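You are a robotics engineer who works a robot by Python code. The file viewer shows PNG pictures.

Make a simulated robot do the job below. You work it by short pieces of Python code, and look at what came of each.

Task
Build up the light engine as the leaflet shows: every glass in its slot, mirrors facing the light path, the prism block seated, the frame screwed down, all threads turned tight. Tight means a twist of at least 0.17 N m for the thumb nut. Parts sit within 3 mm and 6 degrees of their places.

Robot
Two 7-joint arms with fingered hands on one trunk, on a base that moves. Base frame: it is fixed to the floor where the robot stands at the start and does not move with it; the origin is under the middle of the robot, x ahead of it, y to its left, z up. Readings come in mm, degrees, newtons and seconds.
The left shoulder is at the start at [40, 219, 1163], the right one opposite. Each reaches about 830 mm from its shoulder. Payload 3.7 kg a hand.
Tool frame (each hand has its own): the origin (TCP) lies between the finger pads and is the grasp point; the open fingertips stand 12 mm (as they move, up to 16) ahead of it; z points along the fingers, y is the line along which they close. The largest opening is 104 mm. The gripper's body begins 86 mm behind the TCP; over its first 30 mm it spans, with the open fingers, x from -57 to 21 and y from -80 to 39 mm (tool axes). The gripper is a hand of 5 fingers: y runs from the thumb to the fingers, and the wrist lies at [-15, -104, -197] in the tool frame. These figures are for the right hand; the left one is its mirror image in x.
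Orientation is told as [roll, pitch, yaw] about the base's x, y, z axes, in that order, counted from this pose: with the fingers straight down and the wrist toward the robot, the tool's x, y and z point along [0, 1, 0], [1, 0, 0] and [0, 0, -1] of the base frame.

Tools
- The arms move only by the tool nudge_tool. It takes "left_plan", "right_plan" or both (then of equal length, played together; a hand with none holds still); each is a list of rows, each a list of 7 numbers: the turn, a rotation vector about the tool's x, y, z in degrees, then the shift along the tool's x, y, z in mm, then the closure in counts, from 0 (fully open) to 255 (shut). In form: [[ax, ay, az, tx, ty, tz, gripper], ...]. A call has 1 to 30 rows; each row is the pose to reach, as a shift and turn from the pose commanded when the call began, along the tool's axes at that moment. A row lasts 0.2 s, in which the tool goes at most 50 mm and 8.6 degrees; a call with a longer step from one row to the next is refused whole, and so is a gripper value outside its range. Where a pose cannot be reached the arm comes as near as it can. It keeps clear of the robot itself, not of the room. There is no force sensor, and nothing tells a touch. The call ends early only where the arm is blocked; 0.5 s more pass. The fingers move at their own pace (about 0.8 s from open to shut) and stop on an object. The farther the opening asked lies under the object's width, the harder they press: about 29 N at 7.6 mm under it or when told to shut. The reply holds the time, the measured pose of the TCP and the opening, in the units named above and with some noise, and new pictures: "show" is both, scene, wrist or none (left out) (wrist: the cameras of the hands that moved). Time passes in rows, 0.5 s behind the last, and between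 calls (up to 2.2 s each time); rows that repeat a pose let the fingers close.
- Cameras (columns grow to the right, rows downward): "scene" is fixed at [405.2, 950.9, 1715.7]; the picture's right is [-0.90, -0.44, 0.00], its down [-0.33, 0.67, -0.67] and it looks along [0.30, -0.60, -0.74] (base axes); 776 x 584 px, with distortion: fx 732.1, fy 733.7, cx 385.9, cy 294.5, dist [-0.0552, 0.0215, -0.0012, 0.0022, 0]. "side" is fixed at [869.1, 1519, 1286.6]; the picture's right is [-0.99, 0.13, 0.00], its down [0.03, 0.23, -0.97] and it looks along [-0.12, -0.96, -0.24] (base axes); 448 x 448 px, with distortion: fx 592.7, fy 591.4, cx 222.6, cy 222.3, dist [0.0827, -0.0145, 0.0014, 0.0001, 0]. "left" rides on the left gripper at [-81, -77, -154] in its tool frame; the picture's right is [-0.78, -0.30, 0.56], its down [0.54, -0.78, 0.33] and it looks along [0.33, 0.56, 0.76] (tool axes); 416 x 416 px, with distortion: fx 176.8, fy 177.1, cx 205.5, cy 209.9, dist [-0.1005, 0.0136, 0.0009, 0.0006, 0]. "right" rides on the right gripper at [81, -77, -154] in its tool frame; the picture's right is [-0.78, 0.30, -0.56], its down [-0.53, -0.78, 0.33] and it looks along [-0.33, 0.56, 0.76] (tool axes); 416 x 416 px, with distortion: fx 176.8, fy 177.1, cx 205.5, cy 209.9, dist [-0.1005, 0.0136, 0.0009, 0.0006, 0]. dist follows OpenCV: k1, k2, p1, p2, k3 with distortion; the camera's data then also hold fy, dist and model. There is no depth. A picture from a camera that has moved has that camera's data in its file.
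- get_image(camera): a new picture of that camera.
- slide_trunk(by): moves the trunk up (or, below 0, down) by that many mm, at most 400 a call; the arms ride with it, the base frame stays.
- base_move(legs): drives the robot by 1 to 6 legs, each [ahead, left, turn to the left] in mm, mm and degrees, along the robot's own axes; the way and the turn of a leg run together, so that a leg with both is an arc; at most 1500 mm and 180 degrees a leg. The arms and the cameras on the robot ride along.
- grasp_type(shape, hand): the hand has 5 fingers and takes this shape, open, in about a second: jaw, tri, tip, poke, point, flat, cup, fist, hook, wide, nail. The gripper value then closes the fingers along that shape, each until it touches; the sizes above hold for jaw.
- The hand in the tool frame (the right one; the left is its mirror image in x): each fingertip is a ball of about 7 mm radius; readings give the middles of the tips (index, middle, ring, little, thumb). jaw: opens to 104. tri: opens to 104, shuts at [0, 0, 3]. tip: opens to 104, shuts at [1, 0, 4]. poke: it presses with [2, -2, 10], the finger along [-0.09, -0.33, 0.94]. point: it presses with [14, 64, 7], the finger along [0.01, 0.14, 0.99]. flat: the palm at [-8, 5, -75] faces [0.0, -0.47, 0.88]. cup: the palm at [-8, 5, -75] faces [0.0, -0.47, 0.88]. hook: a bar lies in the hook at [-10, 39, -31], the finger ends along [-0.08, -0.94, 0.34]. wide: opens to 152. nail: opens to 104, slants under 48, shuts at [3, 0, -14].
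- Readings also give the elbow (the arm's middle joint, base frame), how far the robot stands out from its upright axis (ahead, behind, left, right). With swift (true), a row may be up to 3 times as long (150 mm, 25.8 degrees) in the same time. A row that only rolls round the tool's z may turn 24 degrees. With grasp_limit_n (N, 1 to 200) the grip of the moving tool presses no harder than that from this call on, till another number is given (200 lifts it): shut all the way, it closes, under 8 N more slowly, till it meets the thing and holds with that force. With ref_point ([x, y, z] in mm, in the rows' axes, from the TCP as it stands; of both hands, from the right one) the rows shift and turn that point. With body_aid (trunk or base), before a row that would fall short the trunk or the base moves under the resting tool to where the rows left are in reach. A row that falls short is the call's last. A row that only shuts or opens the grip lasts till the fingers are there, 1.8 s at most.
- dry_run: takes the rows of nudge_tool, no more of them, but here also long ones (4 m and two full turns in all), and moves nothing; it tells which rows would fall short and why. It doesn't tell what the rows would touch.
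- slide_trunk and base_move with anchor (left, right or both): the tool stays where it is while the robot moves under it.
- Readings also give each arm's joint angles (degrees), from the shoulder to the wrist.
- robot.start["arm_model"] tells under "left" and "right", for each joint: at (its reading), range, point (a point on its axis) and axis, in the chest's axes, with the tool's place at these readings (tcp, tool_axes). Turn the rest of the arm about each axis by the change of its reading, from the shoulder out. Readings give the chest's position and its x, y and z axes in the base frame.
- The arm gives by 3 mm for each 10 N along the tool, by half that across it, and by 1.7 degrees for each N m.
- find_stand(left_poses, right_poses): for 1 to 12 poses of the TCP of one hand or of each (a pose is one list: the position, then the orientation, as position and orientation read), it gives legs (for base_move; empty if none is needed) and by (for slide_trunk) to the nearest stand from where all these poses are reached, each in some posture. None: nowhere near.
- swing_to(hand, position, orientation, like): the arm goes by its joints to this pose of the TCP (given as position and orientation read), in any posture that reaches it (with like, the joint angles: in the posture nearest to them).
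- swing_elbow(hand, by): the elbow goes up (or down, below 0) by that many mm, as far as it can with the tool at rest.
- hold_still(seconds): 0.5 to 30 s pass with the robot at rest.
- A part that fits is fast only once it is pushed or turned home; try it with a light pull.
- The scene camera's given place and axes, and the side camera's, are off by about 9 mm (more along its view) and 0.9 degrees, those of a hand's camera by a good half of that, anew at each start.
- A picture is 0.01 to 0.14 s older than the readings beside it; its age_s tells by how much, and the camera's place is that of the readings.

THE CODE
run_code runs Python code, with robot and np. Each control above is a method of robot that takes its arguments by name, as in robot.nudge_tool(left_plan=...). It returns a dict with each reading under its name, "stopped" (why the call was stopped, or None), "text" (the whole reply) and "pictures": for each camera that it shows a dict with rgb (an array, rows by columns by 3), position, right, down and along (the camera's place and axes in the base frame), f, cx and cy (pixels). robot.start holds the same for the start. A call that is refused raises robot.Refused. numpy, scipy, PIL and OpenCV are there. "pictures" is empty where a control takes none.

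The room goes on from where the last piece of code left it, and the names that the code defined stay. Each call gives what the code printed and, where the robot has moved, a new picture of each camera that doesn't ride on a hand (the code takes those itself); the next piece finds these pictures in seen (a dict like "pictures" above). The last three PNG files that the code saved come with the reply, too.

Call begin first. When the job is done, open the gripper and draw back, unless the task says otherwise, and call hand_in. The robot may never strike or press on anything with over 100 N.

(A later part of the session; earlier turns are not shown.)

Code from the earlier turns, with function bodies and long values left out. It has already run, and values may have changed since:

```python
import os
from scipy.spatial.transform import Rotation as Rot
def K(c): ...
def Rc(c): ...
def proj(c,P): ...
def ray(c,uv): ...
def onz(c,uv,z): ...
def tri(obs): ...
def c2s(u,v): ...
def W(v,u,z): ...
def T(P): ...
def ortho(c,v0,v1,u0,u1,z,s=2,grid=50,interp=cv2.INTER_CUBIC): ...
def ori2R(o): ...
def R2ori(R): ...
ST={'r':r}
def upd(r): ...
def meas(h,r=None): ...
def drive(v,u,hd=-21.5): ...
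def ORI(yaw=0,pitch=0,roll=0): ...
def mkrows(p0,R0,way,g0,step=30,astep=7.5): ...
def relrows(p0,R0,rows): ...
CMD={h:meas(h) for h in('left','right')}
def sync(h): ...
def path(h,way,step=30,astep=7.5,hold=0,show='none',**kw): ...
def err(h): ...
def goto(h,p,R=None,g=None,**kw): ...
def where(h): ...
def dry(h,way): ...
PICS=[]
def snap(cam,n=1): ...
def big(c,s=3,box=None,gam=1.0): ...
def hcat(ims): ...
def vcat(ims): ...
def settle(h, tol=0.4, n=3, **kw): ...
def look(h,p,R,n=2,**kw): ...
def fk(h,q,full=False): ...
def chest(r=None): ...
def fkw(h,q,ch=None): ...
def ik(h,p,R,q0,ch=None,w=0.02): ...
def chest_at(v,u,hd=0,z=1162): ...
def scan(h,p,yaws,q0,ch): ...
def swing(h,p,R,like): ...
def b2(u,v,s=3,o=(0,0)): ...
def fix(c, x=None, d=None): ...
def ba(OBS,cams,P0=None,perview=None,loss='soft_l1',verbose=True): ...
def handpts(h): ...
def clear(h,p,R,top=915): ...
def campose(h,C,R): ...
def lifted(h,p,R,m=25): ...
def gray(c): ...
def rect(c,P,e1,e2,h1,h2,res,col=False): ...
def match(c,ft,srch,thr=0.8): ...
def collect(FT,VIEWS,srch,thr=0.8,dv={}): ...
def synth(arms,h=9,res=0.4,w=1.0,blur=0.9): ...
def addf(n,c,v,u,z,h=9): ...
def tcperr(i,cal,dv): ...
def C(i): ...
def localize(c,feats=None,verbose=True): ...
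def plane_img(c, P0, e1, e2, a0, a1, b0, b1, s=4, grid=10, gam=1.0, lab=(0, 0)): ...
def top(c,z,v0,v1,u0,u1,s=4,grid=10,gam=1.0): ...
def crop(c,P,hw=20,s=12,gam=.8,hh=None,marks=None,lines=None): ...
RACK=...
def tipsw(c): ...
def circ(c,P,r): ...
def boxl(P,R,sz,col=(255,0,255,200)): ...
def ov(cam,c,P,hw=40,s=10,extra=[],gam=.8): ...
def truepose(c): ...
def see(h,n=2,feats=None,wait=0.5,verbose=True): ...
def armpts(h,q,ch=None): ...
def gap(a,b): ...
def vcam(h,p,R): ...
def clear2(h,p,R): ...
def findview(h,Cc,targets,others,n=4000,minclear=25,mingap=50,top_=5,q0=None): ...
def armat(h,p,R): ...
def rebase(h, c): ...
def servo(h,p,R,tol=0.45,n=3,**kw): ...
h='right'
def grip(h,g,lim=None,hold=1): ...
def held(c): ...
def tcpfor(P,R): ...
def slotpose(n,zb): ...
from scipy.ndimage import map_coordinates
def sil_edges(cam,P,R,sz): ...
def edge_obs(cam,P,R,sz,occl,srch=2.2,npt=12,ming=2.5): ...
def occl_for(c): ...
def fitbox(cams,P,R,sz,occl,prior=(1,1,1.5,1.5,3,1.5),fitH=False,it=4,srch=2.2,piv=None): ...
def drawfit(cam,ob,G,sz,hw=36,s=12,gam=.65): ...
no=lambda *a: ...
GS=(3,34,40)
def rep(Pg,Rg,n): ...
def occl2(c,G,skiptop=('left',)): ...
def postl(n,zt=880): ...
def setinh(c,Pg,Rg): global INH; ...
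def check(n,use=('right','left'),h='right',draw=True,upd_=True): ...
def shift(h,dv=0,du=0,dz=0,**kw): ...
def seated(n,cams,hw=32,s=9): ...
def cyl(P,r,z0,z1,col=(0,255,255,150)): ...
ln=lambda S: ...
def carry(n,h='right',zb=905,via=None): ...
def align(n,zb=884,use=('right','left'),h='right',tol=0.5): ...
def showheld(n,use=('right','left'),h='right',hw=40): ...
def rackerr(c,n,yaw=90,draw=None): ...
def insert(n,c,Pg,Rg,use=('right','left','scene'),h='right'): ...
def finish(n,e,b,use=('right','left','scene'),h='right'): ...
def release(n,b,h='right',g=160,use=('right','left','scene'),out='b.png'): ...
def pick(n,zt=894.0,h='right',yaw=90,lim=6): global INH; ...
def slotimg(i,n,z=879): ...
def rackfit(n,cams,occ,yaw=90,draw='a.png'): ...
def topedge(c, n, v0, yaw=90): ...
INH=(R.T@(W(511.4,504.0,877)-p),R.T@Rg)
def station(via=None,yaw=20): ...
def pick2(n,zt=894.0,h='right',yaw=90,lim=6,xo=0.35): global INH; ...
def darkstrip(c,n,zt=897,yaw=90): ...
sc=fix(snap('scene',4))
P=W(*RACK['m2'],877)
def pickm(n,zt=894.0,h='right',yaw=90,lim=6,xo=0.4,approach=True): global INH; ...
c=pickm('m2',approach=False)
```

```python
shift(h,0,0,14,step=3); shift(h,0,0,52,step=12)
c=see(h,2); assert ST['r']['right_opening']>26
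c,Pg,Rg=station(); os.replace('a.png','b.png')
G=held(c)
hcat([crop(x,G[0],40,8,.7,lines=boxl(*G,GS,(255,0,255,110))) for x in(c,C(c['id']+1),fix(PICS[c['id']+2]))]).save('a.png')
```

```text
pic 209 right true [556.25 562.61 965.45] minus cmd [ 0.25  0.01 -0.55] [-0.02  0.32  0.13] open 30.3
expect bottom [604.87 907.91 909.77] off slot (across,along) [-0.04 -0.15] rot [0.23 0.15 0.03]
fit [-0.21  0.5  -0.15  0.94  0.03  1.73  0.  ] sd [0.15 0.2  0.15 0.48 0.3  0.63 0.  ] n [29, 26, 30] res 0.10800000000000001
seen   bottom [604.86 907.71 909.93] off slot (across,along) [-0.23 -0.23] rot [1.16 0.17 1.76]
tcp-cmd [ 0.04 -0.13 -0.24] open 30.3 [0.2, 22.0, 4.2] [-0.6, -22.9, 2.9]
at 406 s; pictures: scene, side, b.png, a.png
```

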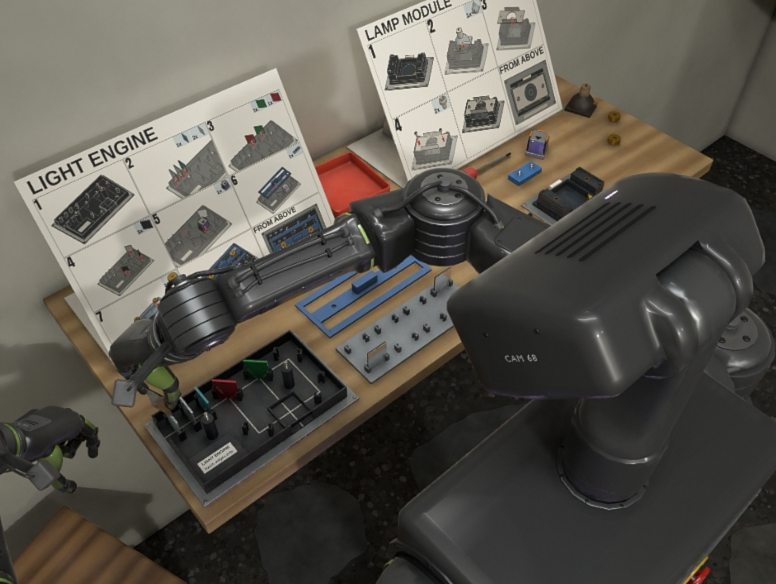

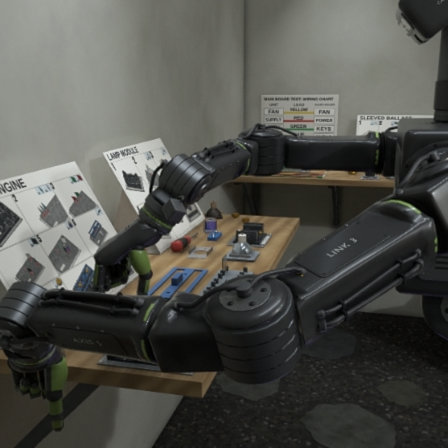

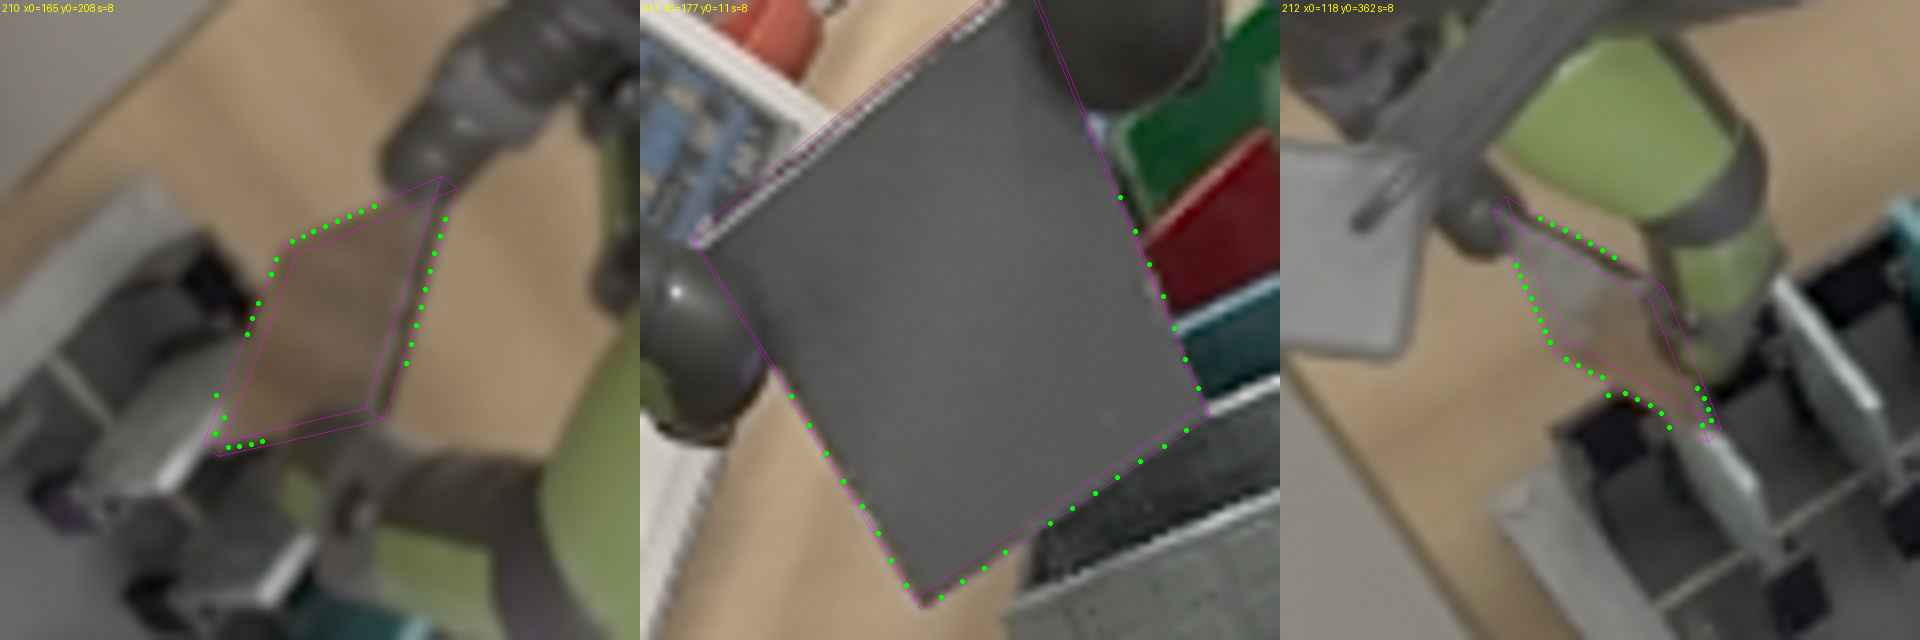

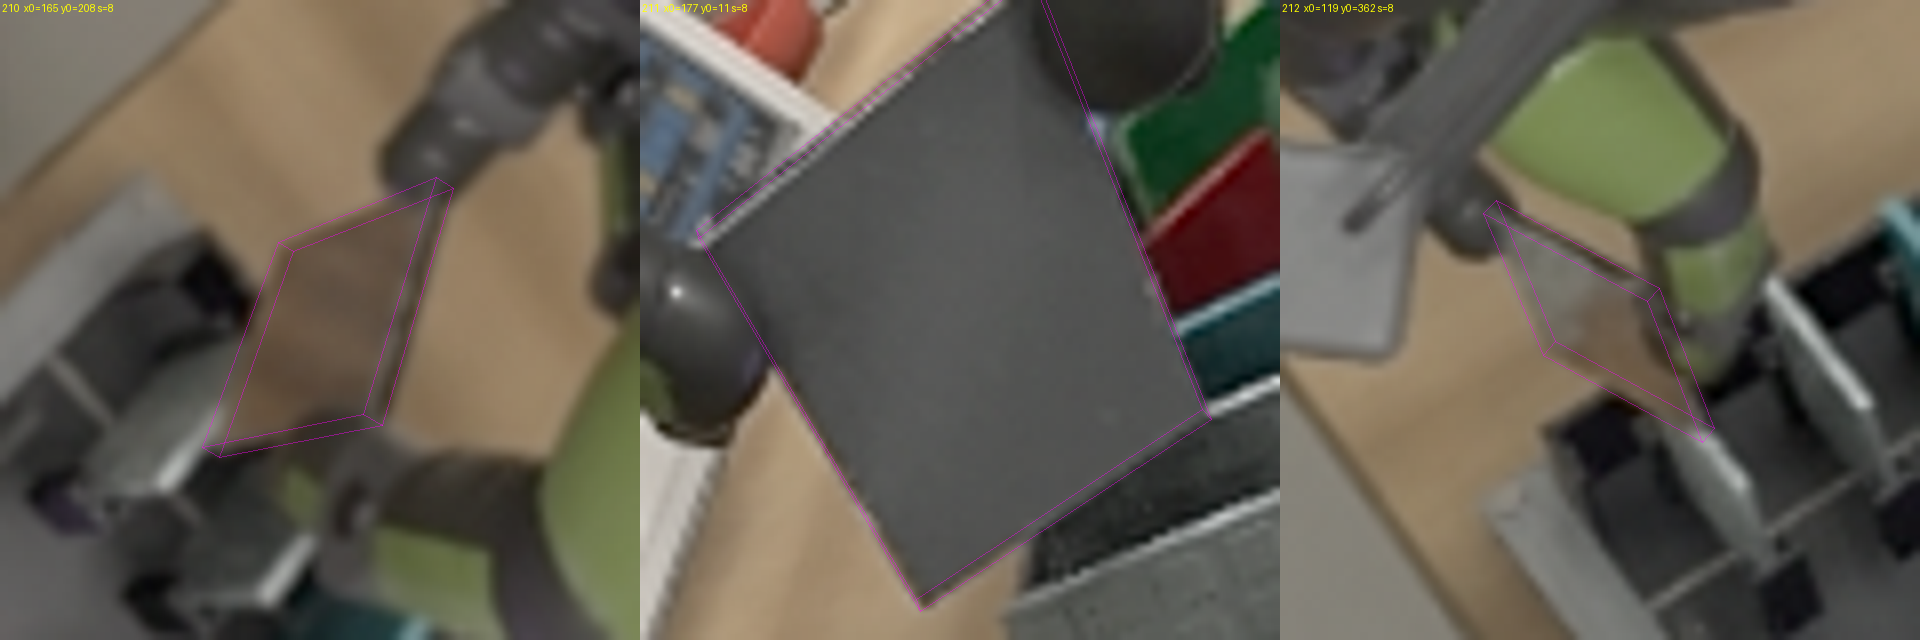

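```python
G=held(c); Rh=G[1]@Rot.from_rotvec(0.4*Rot.from_matrix(G[1].T@Rg).as_rotvec()).as_matrix()
setinh(c,(Pg+G[0])/2,Rh); rebase(h,c)
shift(h,0,0,20)
carry('mA',zb=900)
c,e,b=showheld('mA',('right','scene'))
c,e,b=insert('mA',c,*held(c),use=('right','scene'))
```

```text
INH [ 0.58 -1.73 16.76] [0.4  0.36 0.81]
bottom [601.14 713.84 900.33] off slot (across,along) [0.48 0.34] rot [ 0.3  -0.12  0.07]
open 29.8 [0.1, 20.7, 4.4] [0.0, -22.8, 2.5]
INH [ 0.58 -1.73 16.76] [0.4  0.36 0.81]
bottom [600.5  712.56 882.33] off slot (across,along) [ 0.03 -1.02] rot [-0.09 -0.05 -0.39]
open 29.8 [0.1, 20.7, 4.4] [0.0, -22.8, 2.5]
bottom [600.91 712.78 883.27] off slot (across,along) [-0.1  -0.57] rot [-0.1  -0.07 -0.39]
open 29.8 [0.1, 20.7, 4.4] [0.0, -22.8, 2.5]
bottom [600.82 714.47 872.87] off slot (across,along) [1.15 0.56] rot [-0.06 -0.06 -0.38]
open 29.9 [0.1, 20.7, 4.4] [0.0, -22.8, 2.5]
at 417 s; pictures: scene, side, b.png
```

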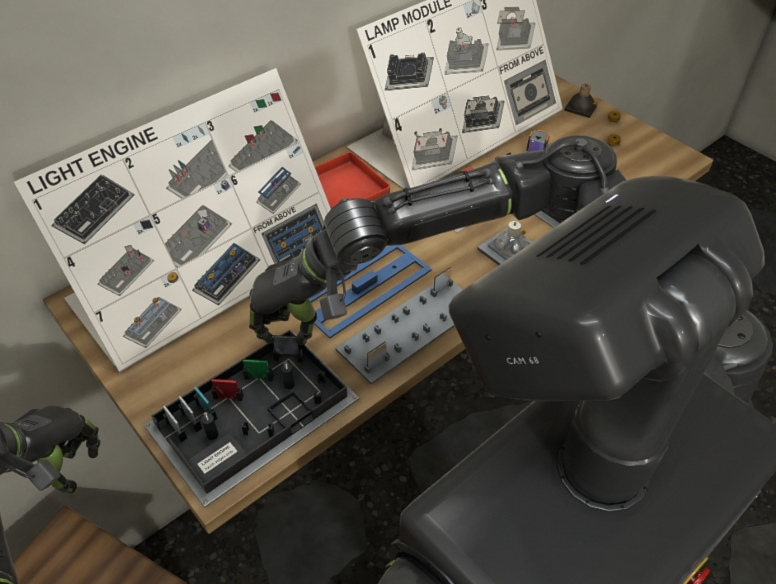

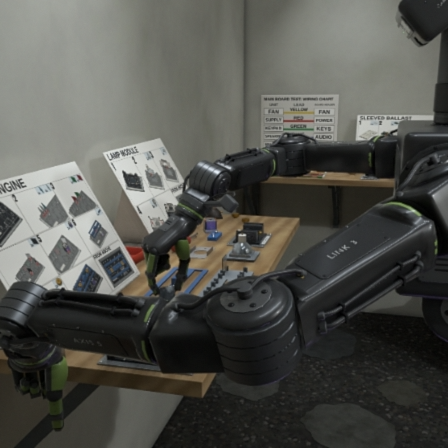

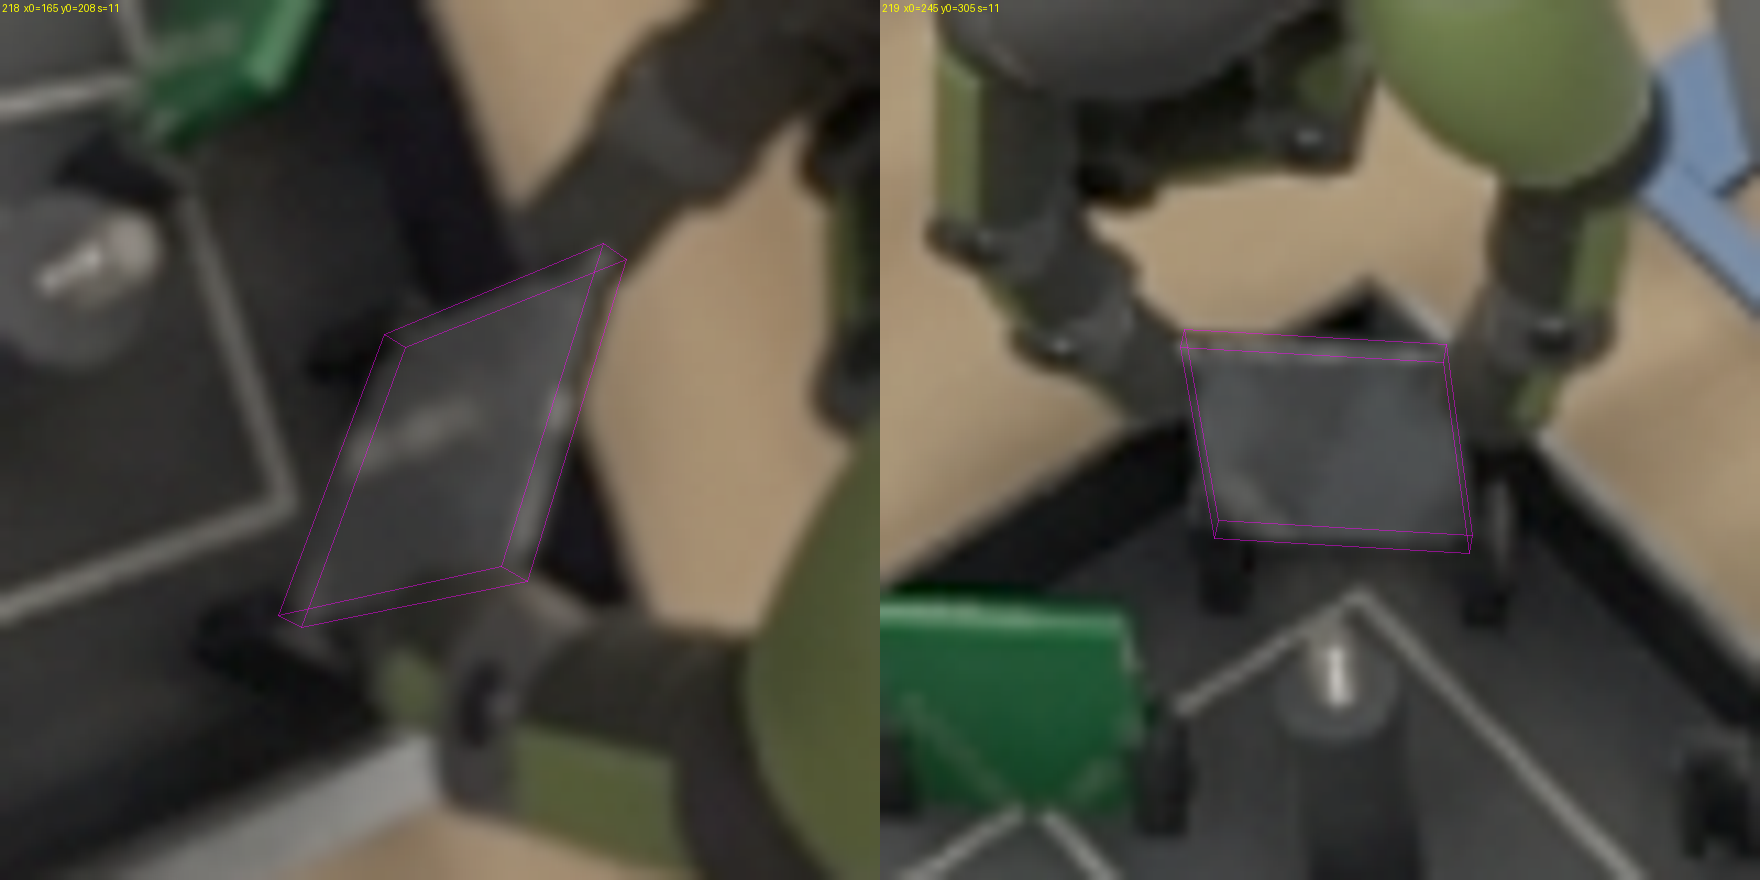

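```python
c,e,b=finish('mA',e,b,use=('right','scene'))
release('mA',b,use=('right','scene'))
print(dry(h,[(W(540,713,965),ORI(0)),(W(525,713,965),ORI(-45)),(W(525,713,895),ORI(-45))]))
```

```text
bottom [601.9  713.41 858.44] off slot (across,along) [-0.36  0.57] rot [-0.11 -0.06 -0.36]
open 30.1 [0.1, 20.7, 4.4] [0.0, -22.8, 2.5]
grip 160 38.7 [0.3, 25.6, 3.6] [-0.3, -27.6, 3.5]
every row is in reach
right fingertips at the last pose, as now bent (base frame): [[765.0, 437.0, 889.0], [746.0, 461.0, 941.0], [729.0, 458.0, 948.0], [719.0, 454.0, 954.0], [744.0, 487.0, 890.0]]
at 426 s; pictures: scene, side, a.png, b.png
```

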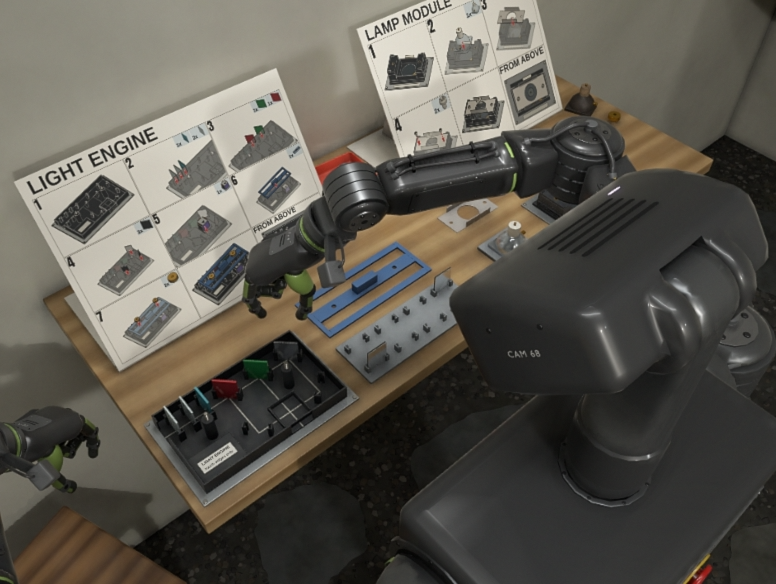

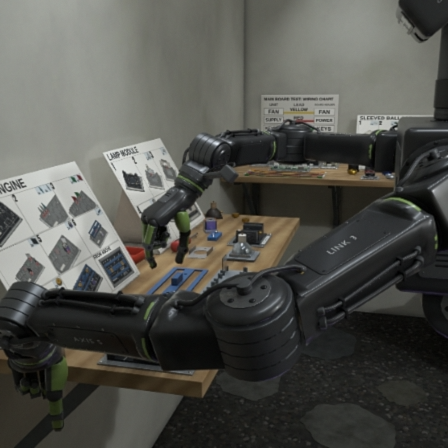

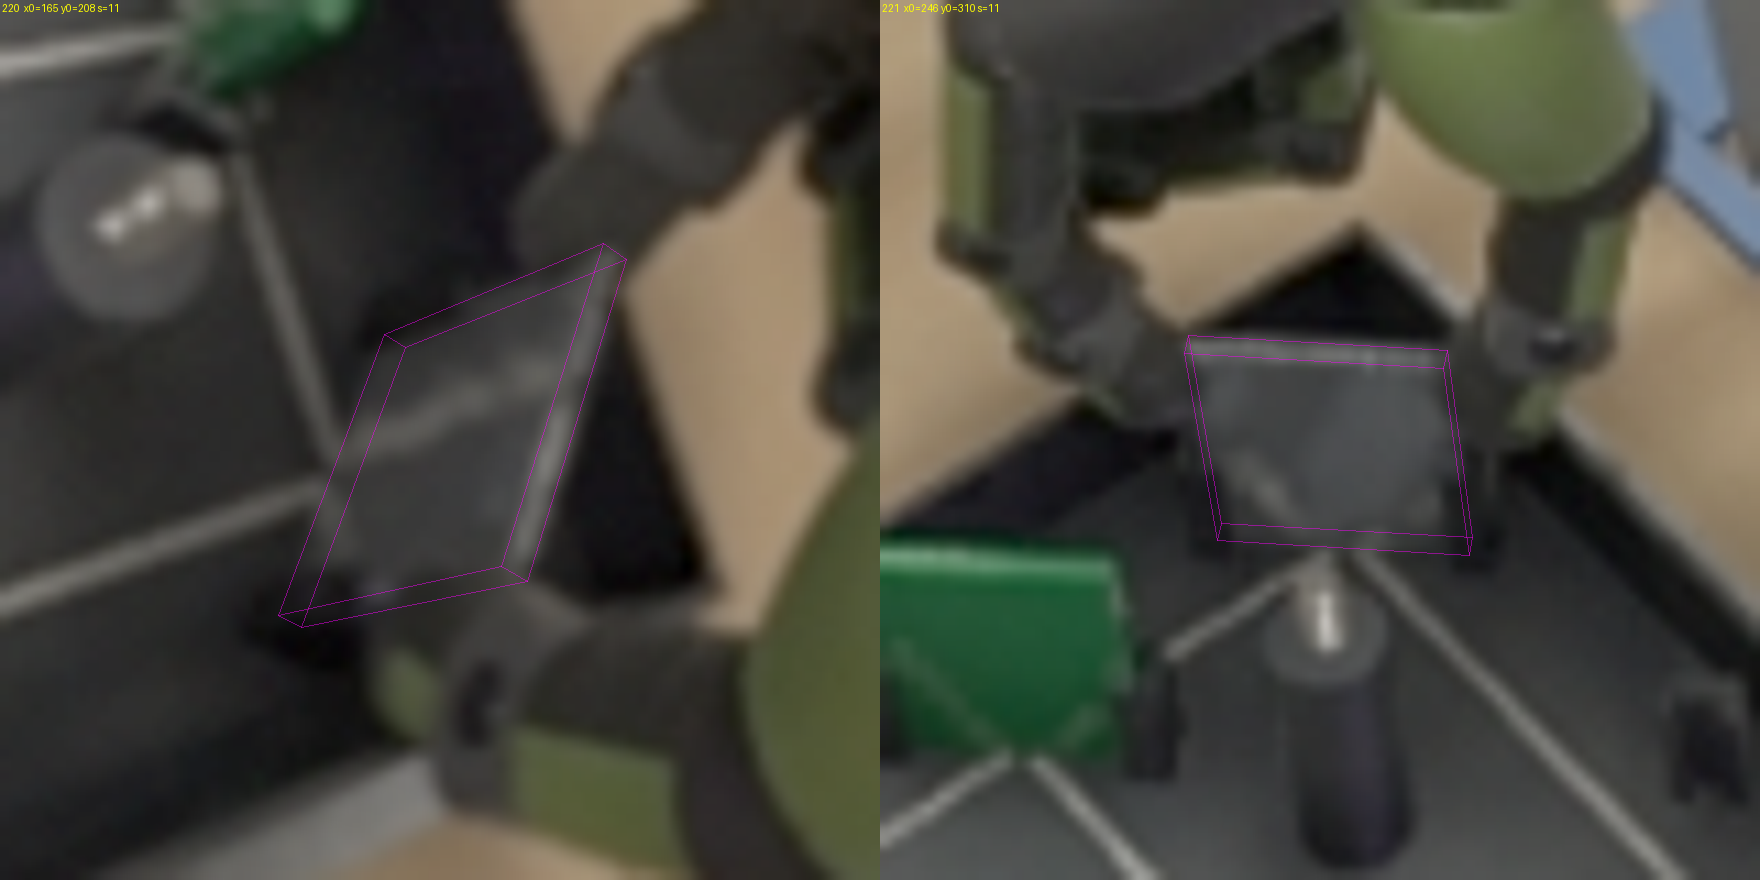

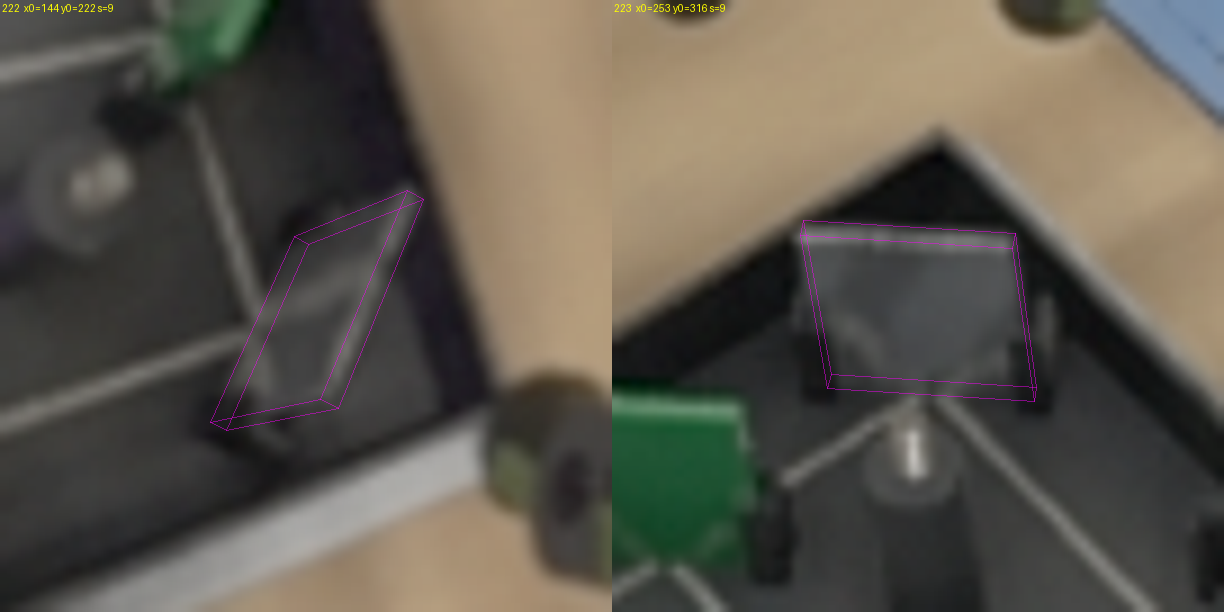

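```python
c=pickm('m3')
```

```text
grip 156 40.0 [0.4, 26.5, 4.4] [-0.1, -27.1, 3.2]
pic 225 right true [555.14 447.67 909.35] minus cmd [-0.46 -0.13 -0.65] [-0.01  0.25  0.11] open 40.0
pic 226 right true [556.67 447.57 894.69] minus cmd [ 0.67 -0.03  0.69] [-0.34 -0.05  0.1 ] open 40.0
top [556.7 556.1] e [ 0.62 -0.03  0.69] [0.4, 26.5, 4.4] [-0.1, -27.1, 3.2]
pic 227 right true [556.7  447.19 894.54] minus cmd [ 1.2  -0.43  1.09] [-0.33 -0.11  0.11] open 40.0
top [556.6 555.9] e [ 0.8  -0.41  0.54] [0.4, 26.5, 4.4] [-0.1, -27.1, 3.2]
pic 228 right true [556.11 447.99 893.7 ] minus cmd [1.25 0.03 0.68] [-0.31 -0.12  0.12] open 40.0
top [557.  556.5] e [-0.29  0.39 -0.3 ] [0.4, 26.5, 4.4] [-0.1, -27.1, 3.2]
grip 255 28.0 [-0.1, 20.6, 4.1] [0.1, -22.4, 3.0]
pic 229 right true [555.66 447.68 893.9 ] minus cmd [ 0.8  -0.27  0.88] [-0.32 -0.1   0.13] open 28.7
INH [-0.31 -1.09 16.9 ]
pic 230 right true [555.2  447.27 900.06] minus cmd [ 0.34 -0.68  1.04] [-0.31 -0.14  0.18] open 28.7
[-0.1, 20.6, 4.1] [0.1, -22.4, 3.0]
at 441 s; pictures: scene, side, c.png, a.png
```

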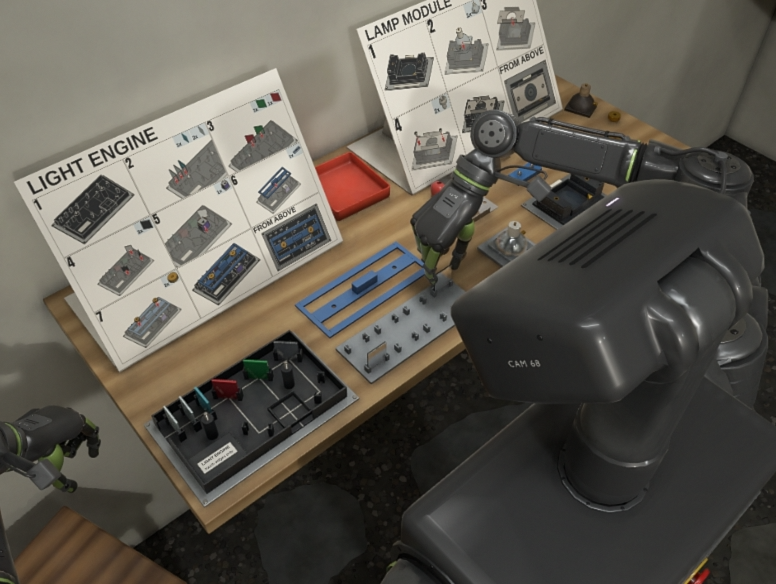

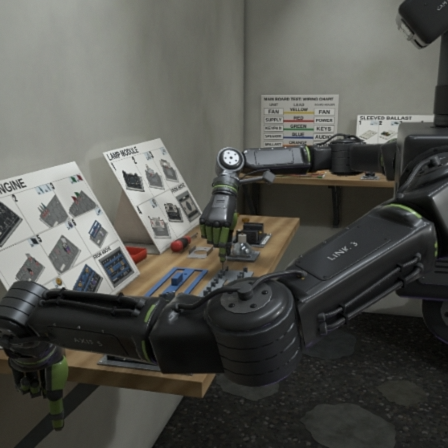

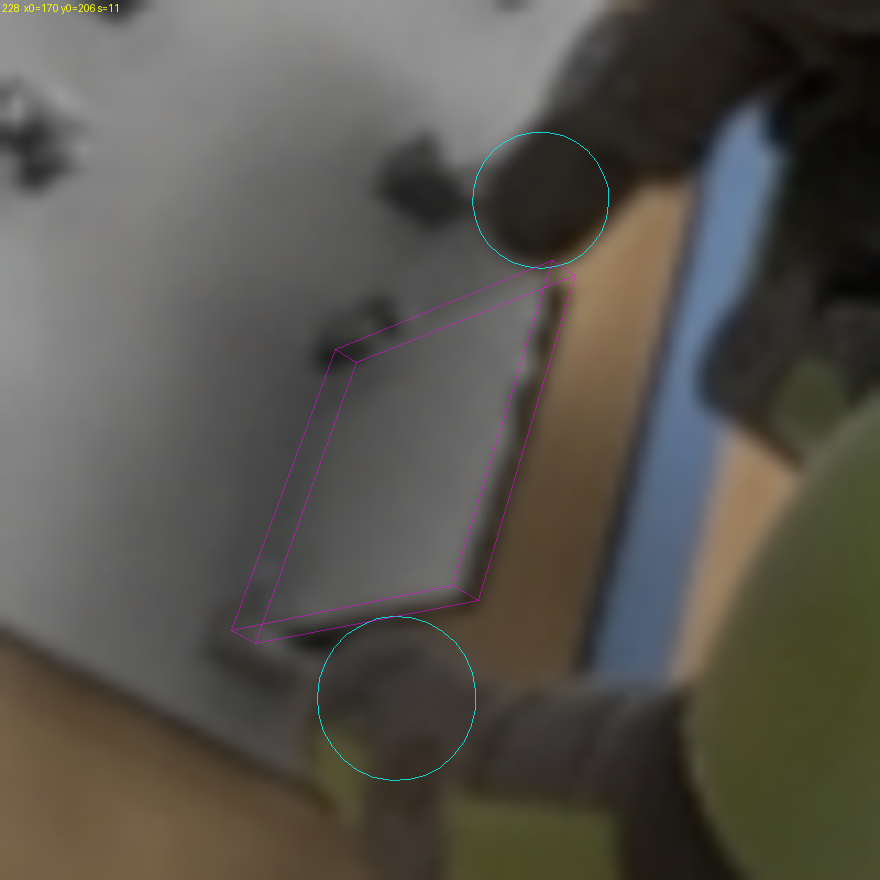

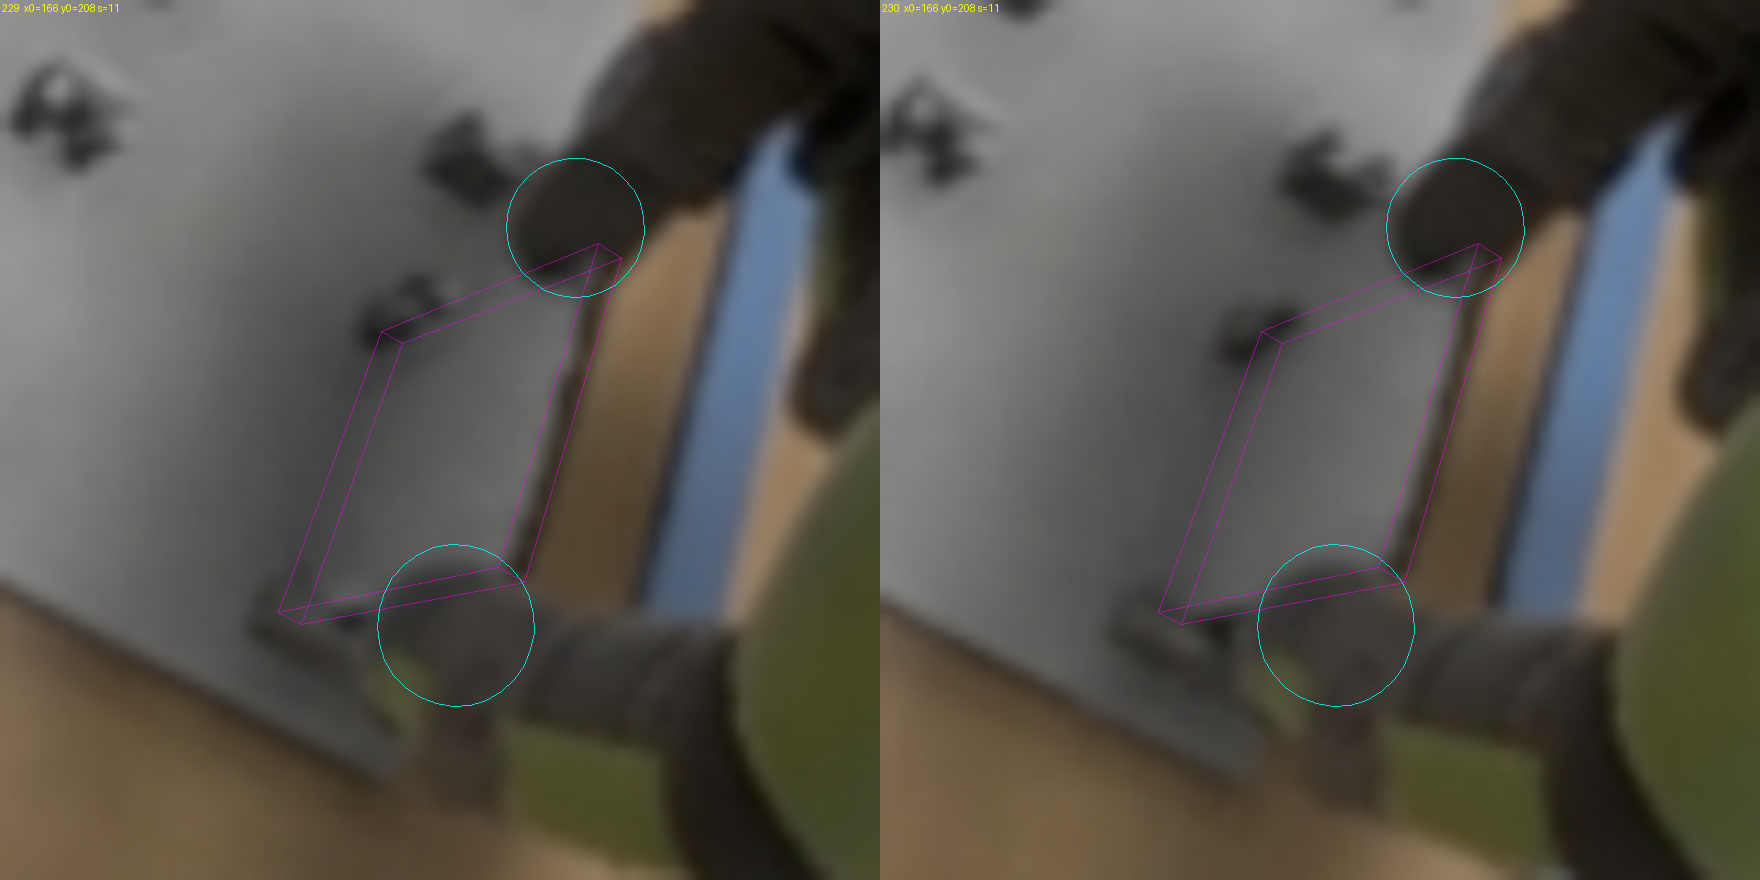

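```python
shift(h,0,0,14,step=3); shift(h,0,0,52,step=12)
c=see(h,2); assert ST['r']['right_opening']>26
c,Pg,Rg=station(); os.replace('a.png','b.png')
G=held(c)
hcat([crop(x,G[0],40,8,.7,lines=boxl(*G,GS,(255,0,255,110))) for x in(c,C(c['id']+1),fix(PICS[c['id']+2]))]).save('a.png')
```

```text
pic 231 right true [555.43 447.59 966.51] minus cmd [ 0.57 -0.36  1.49] [-0.3 -0.1  0.1] open 28.7
expect bottom [606.66 907.13 911.17] off slot (across,along) [-1.38  1.26] rot [-0.17 -0.24 -0.01]
fit [-0.42 -0.76  0.65  0.07  0.3   1.65  0.  ] sd [0.17 0.2  0.15 0.47 0.31 0.66 0.  ] n [30, 27, 28] res 0.11200000000000002
seen   bottom [606.   906.63 910.51] off slot (across,along) [-1.63  0.47] rot [-0.11  0.07  1.64]
tcp-cmd [ 1.51 -0.76  1.17] open 28.7 [-0.1, 20.6, 4.1] [0.1, -22.4, 3.0]
at 451 s; pictures: scene, side, b.png, a.png
```

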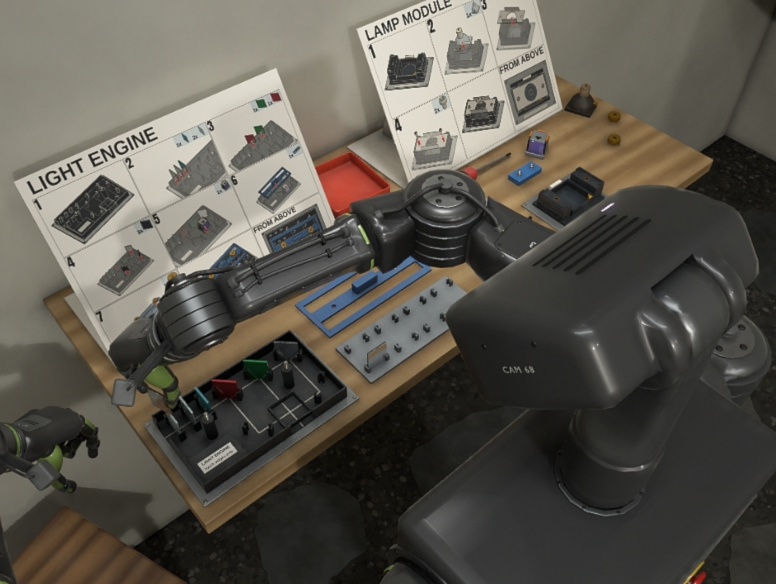

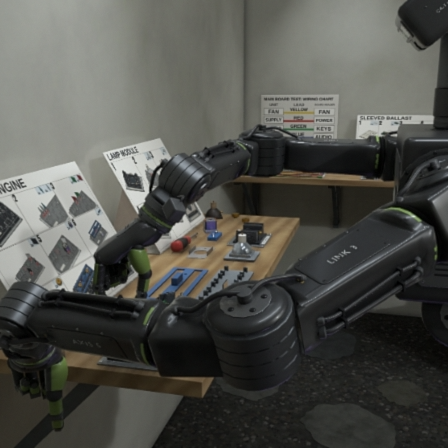

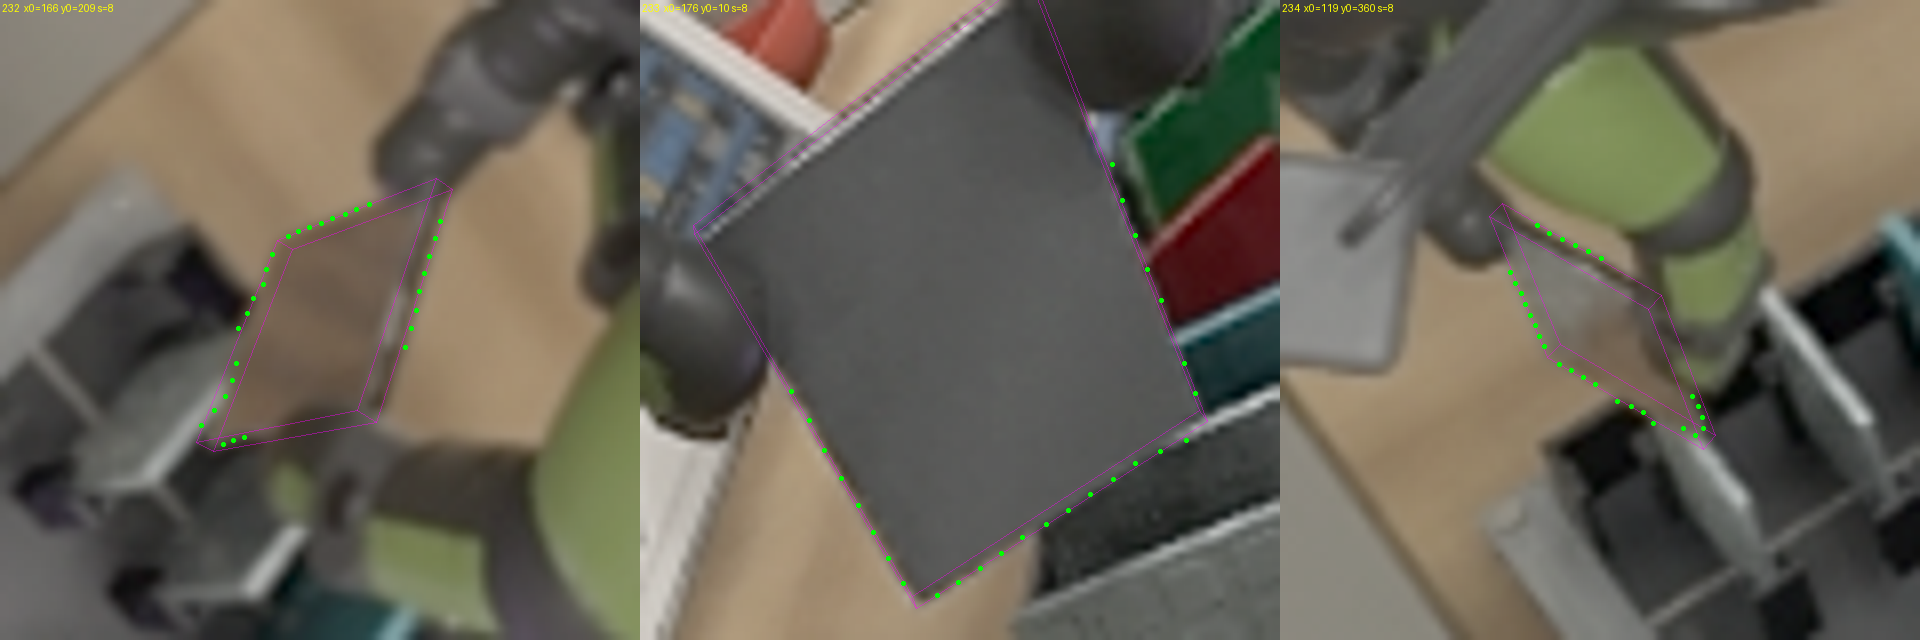

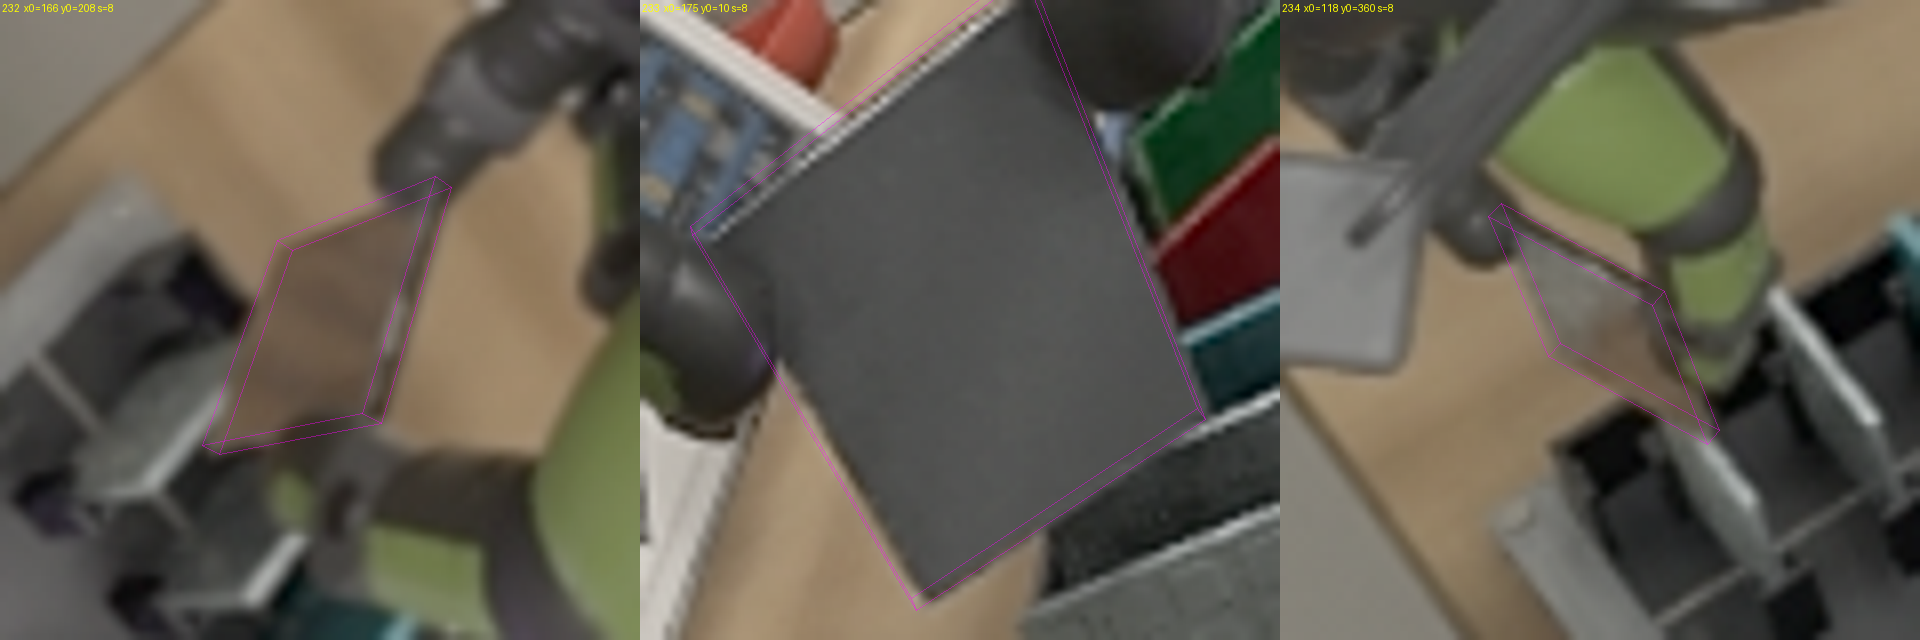

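```python
print(T(ST['r']['chest position']),ST['r']['trunk travel left (down, up)'])
G=held(c); Rh=G[1]@Rot.from_rotvec(0.5*Rot.from_matrix(G[1].T@Rg).as_rotvec()).as_matrix()
setinh(c,Pg,Rh); rebase(h,c)
shift(h,0,0,20)
carry('mB',zb=900,via=[(W(570,760,968),ORI(0))]); where(h)
c,e,b=showheld('mB',('right','scene'))
c,e,b=insert('mB',c,*held(c),use=('right','scene')); where(h)
```

```text
[  94.02  733.56 1140.5 ] [-375.0, 97.0]
INH [-0.65 -1.86 17.56] [-0.29  0.25  0.96]
right T [526.26 714.71 936.2 ] ori [ -0.5    0.7  -44.25] open 28.7 err [-0.9   2.3  -1.35] [ 0.1   0.47 -0.2 ] q [105.5, 7.4, -105.4, 104.6, 78.4, -101.5, 139.0] elb [ 437.  492. 1215.]
bottom [524.64 713.34 899.97] off slot (across,along) [-0.37 -0.5 ] rot [ 0.34 -0.25  0.28]
open 28.7 [-0.1, 20.6, 4.1] [0.1, -22.4, 3.0]
INH [-0.65 -1.86 17.56] [-0.29  0.25  0.96]
bottom [526.17 713.48 884.13] off slot (across,along) [0.82 0.48] rot [-0.15  0.16  0.24]
open 28.7 [-0.1, 20.6, 4.1] [0.1, -22.4, 3.0]
bottom [525.91 712.97 884.17] off slot (across,along) [0.27 0.66] rot [-0.16  0.14  0.27]
open 28.7 [-0.1, 20.6, 4.1] [0.1, -22.4, 3.0]
bottom [524.78 713.56 872.92] off slot (across,along) [-0.1  -0.55] rot [-0.14  0.15  0.25]
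open 28.7 [-0.1, 20.6, 4.1] [0.1, -22.4, 3.0]
right T [524.81 714.54 909.8 ] ori [  0.     0.1  -44.35] open 28.7 err [-1.22  2.16 -0.08] [ 0.04 -0.31 -0.31] q [102.9, 6.4, -108.5, 104.9, 75.2, -99.4, 141.7] elb [ 443.  499. 1203.]
at 463 s; pictures: scene, side, b.png
```

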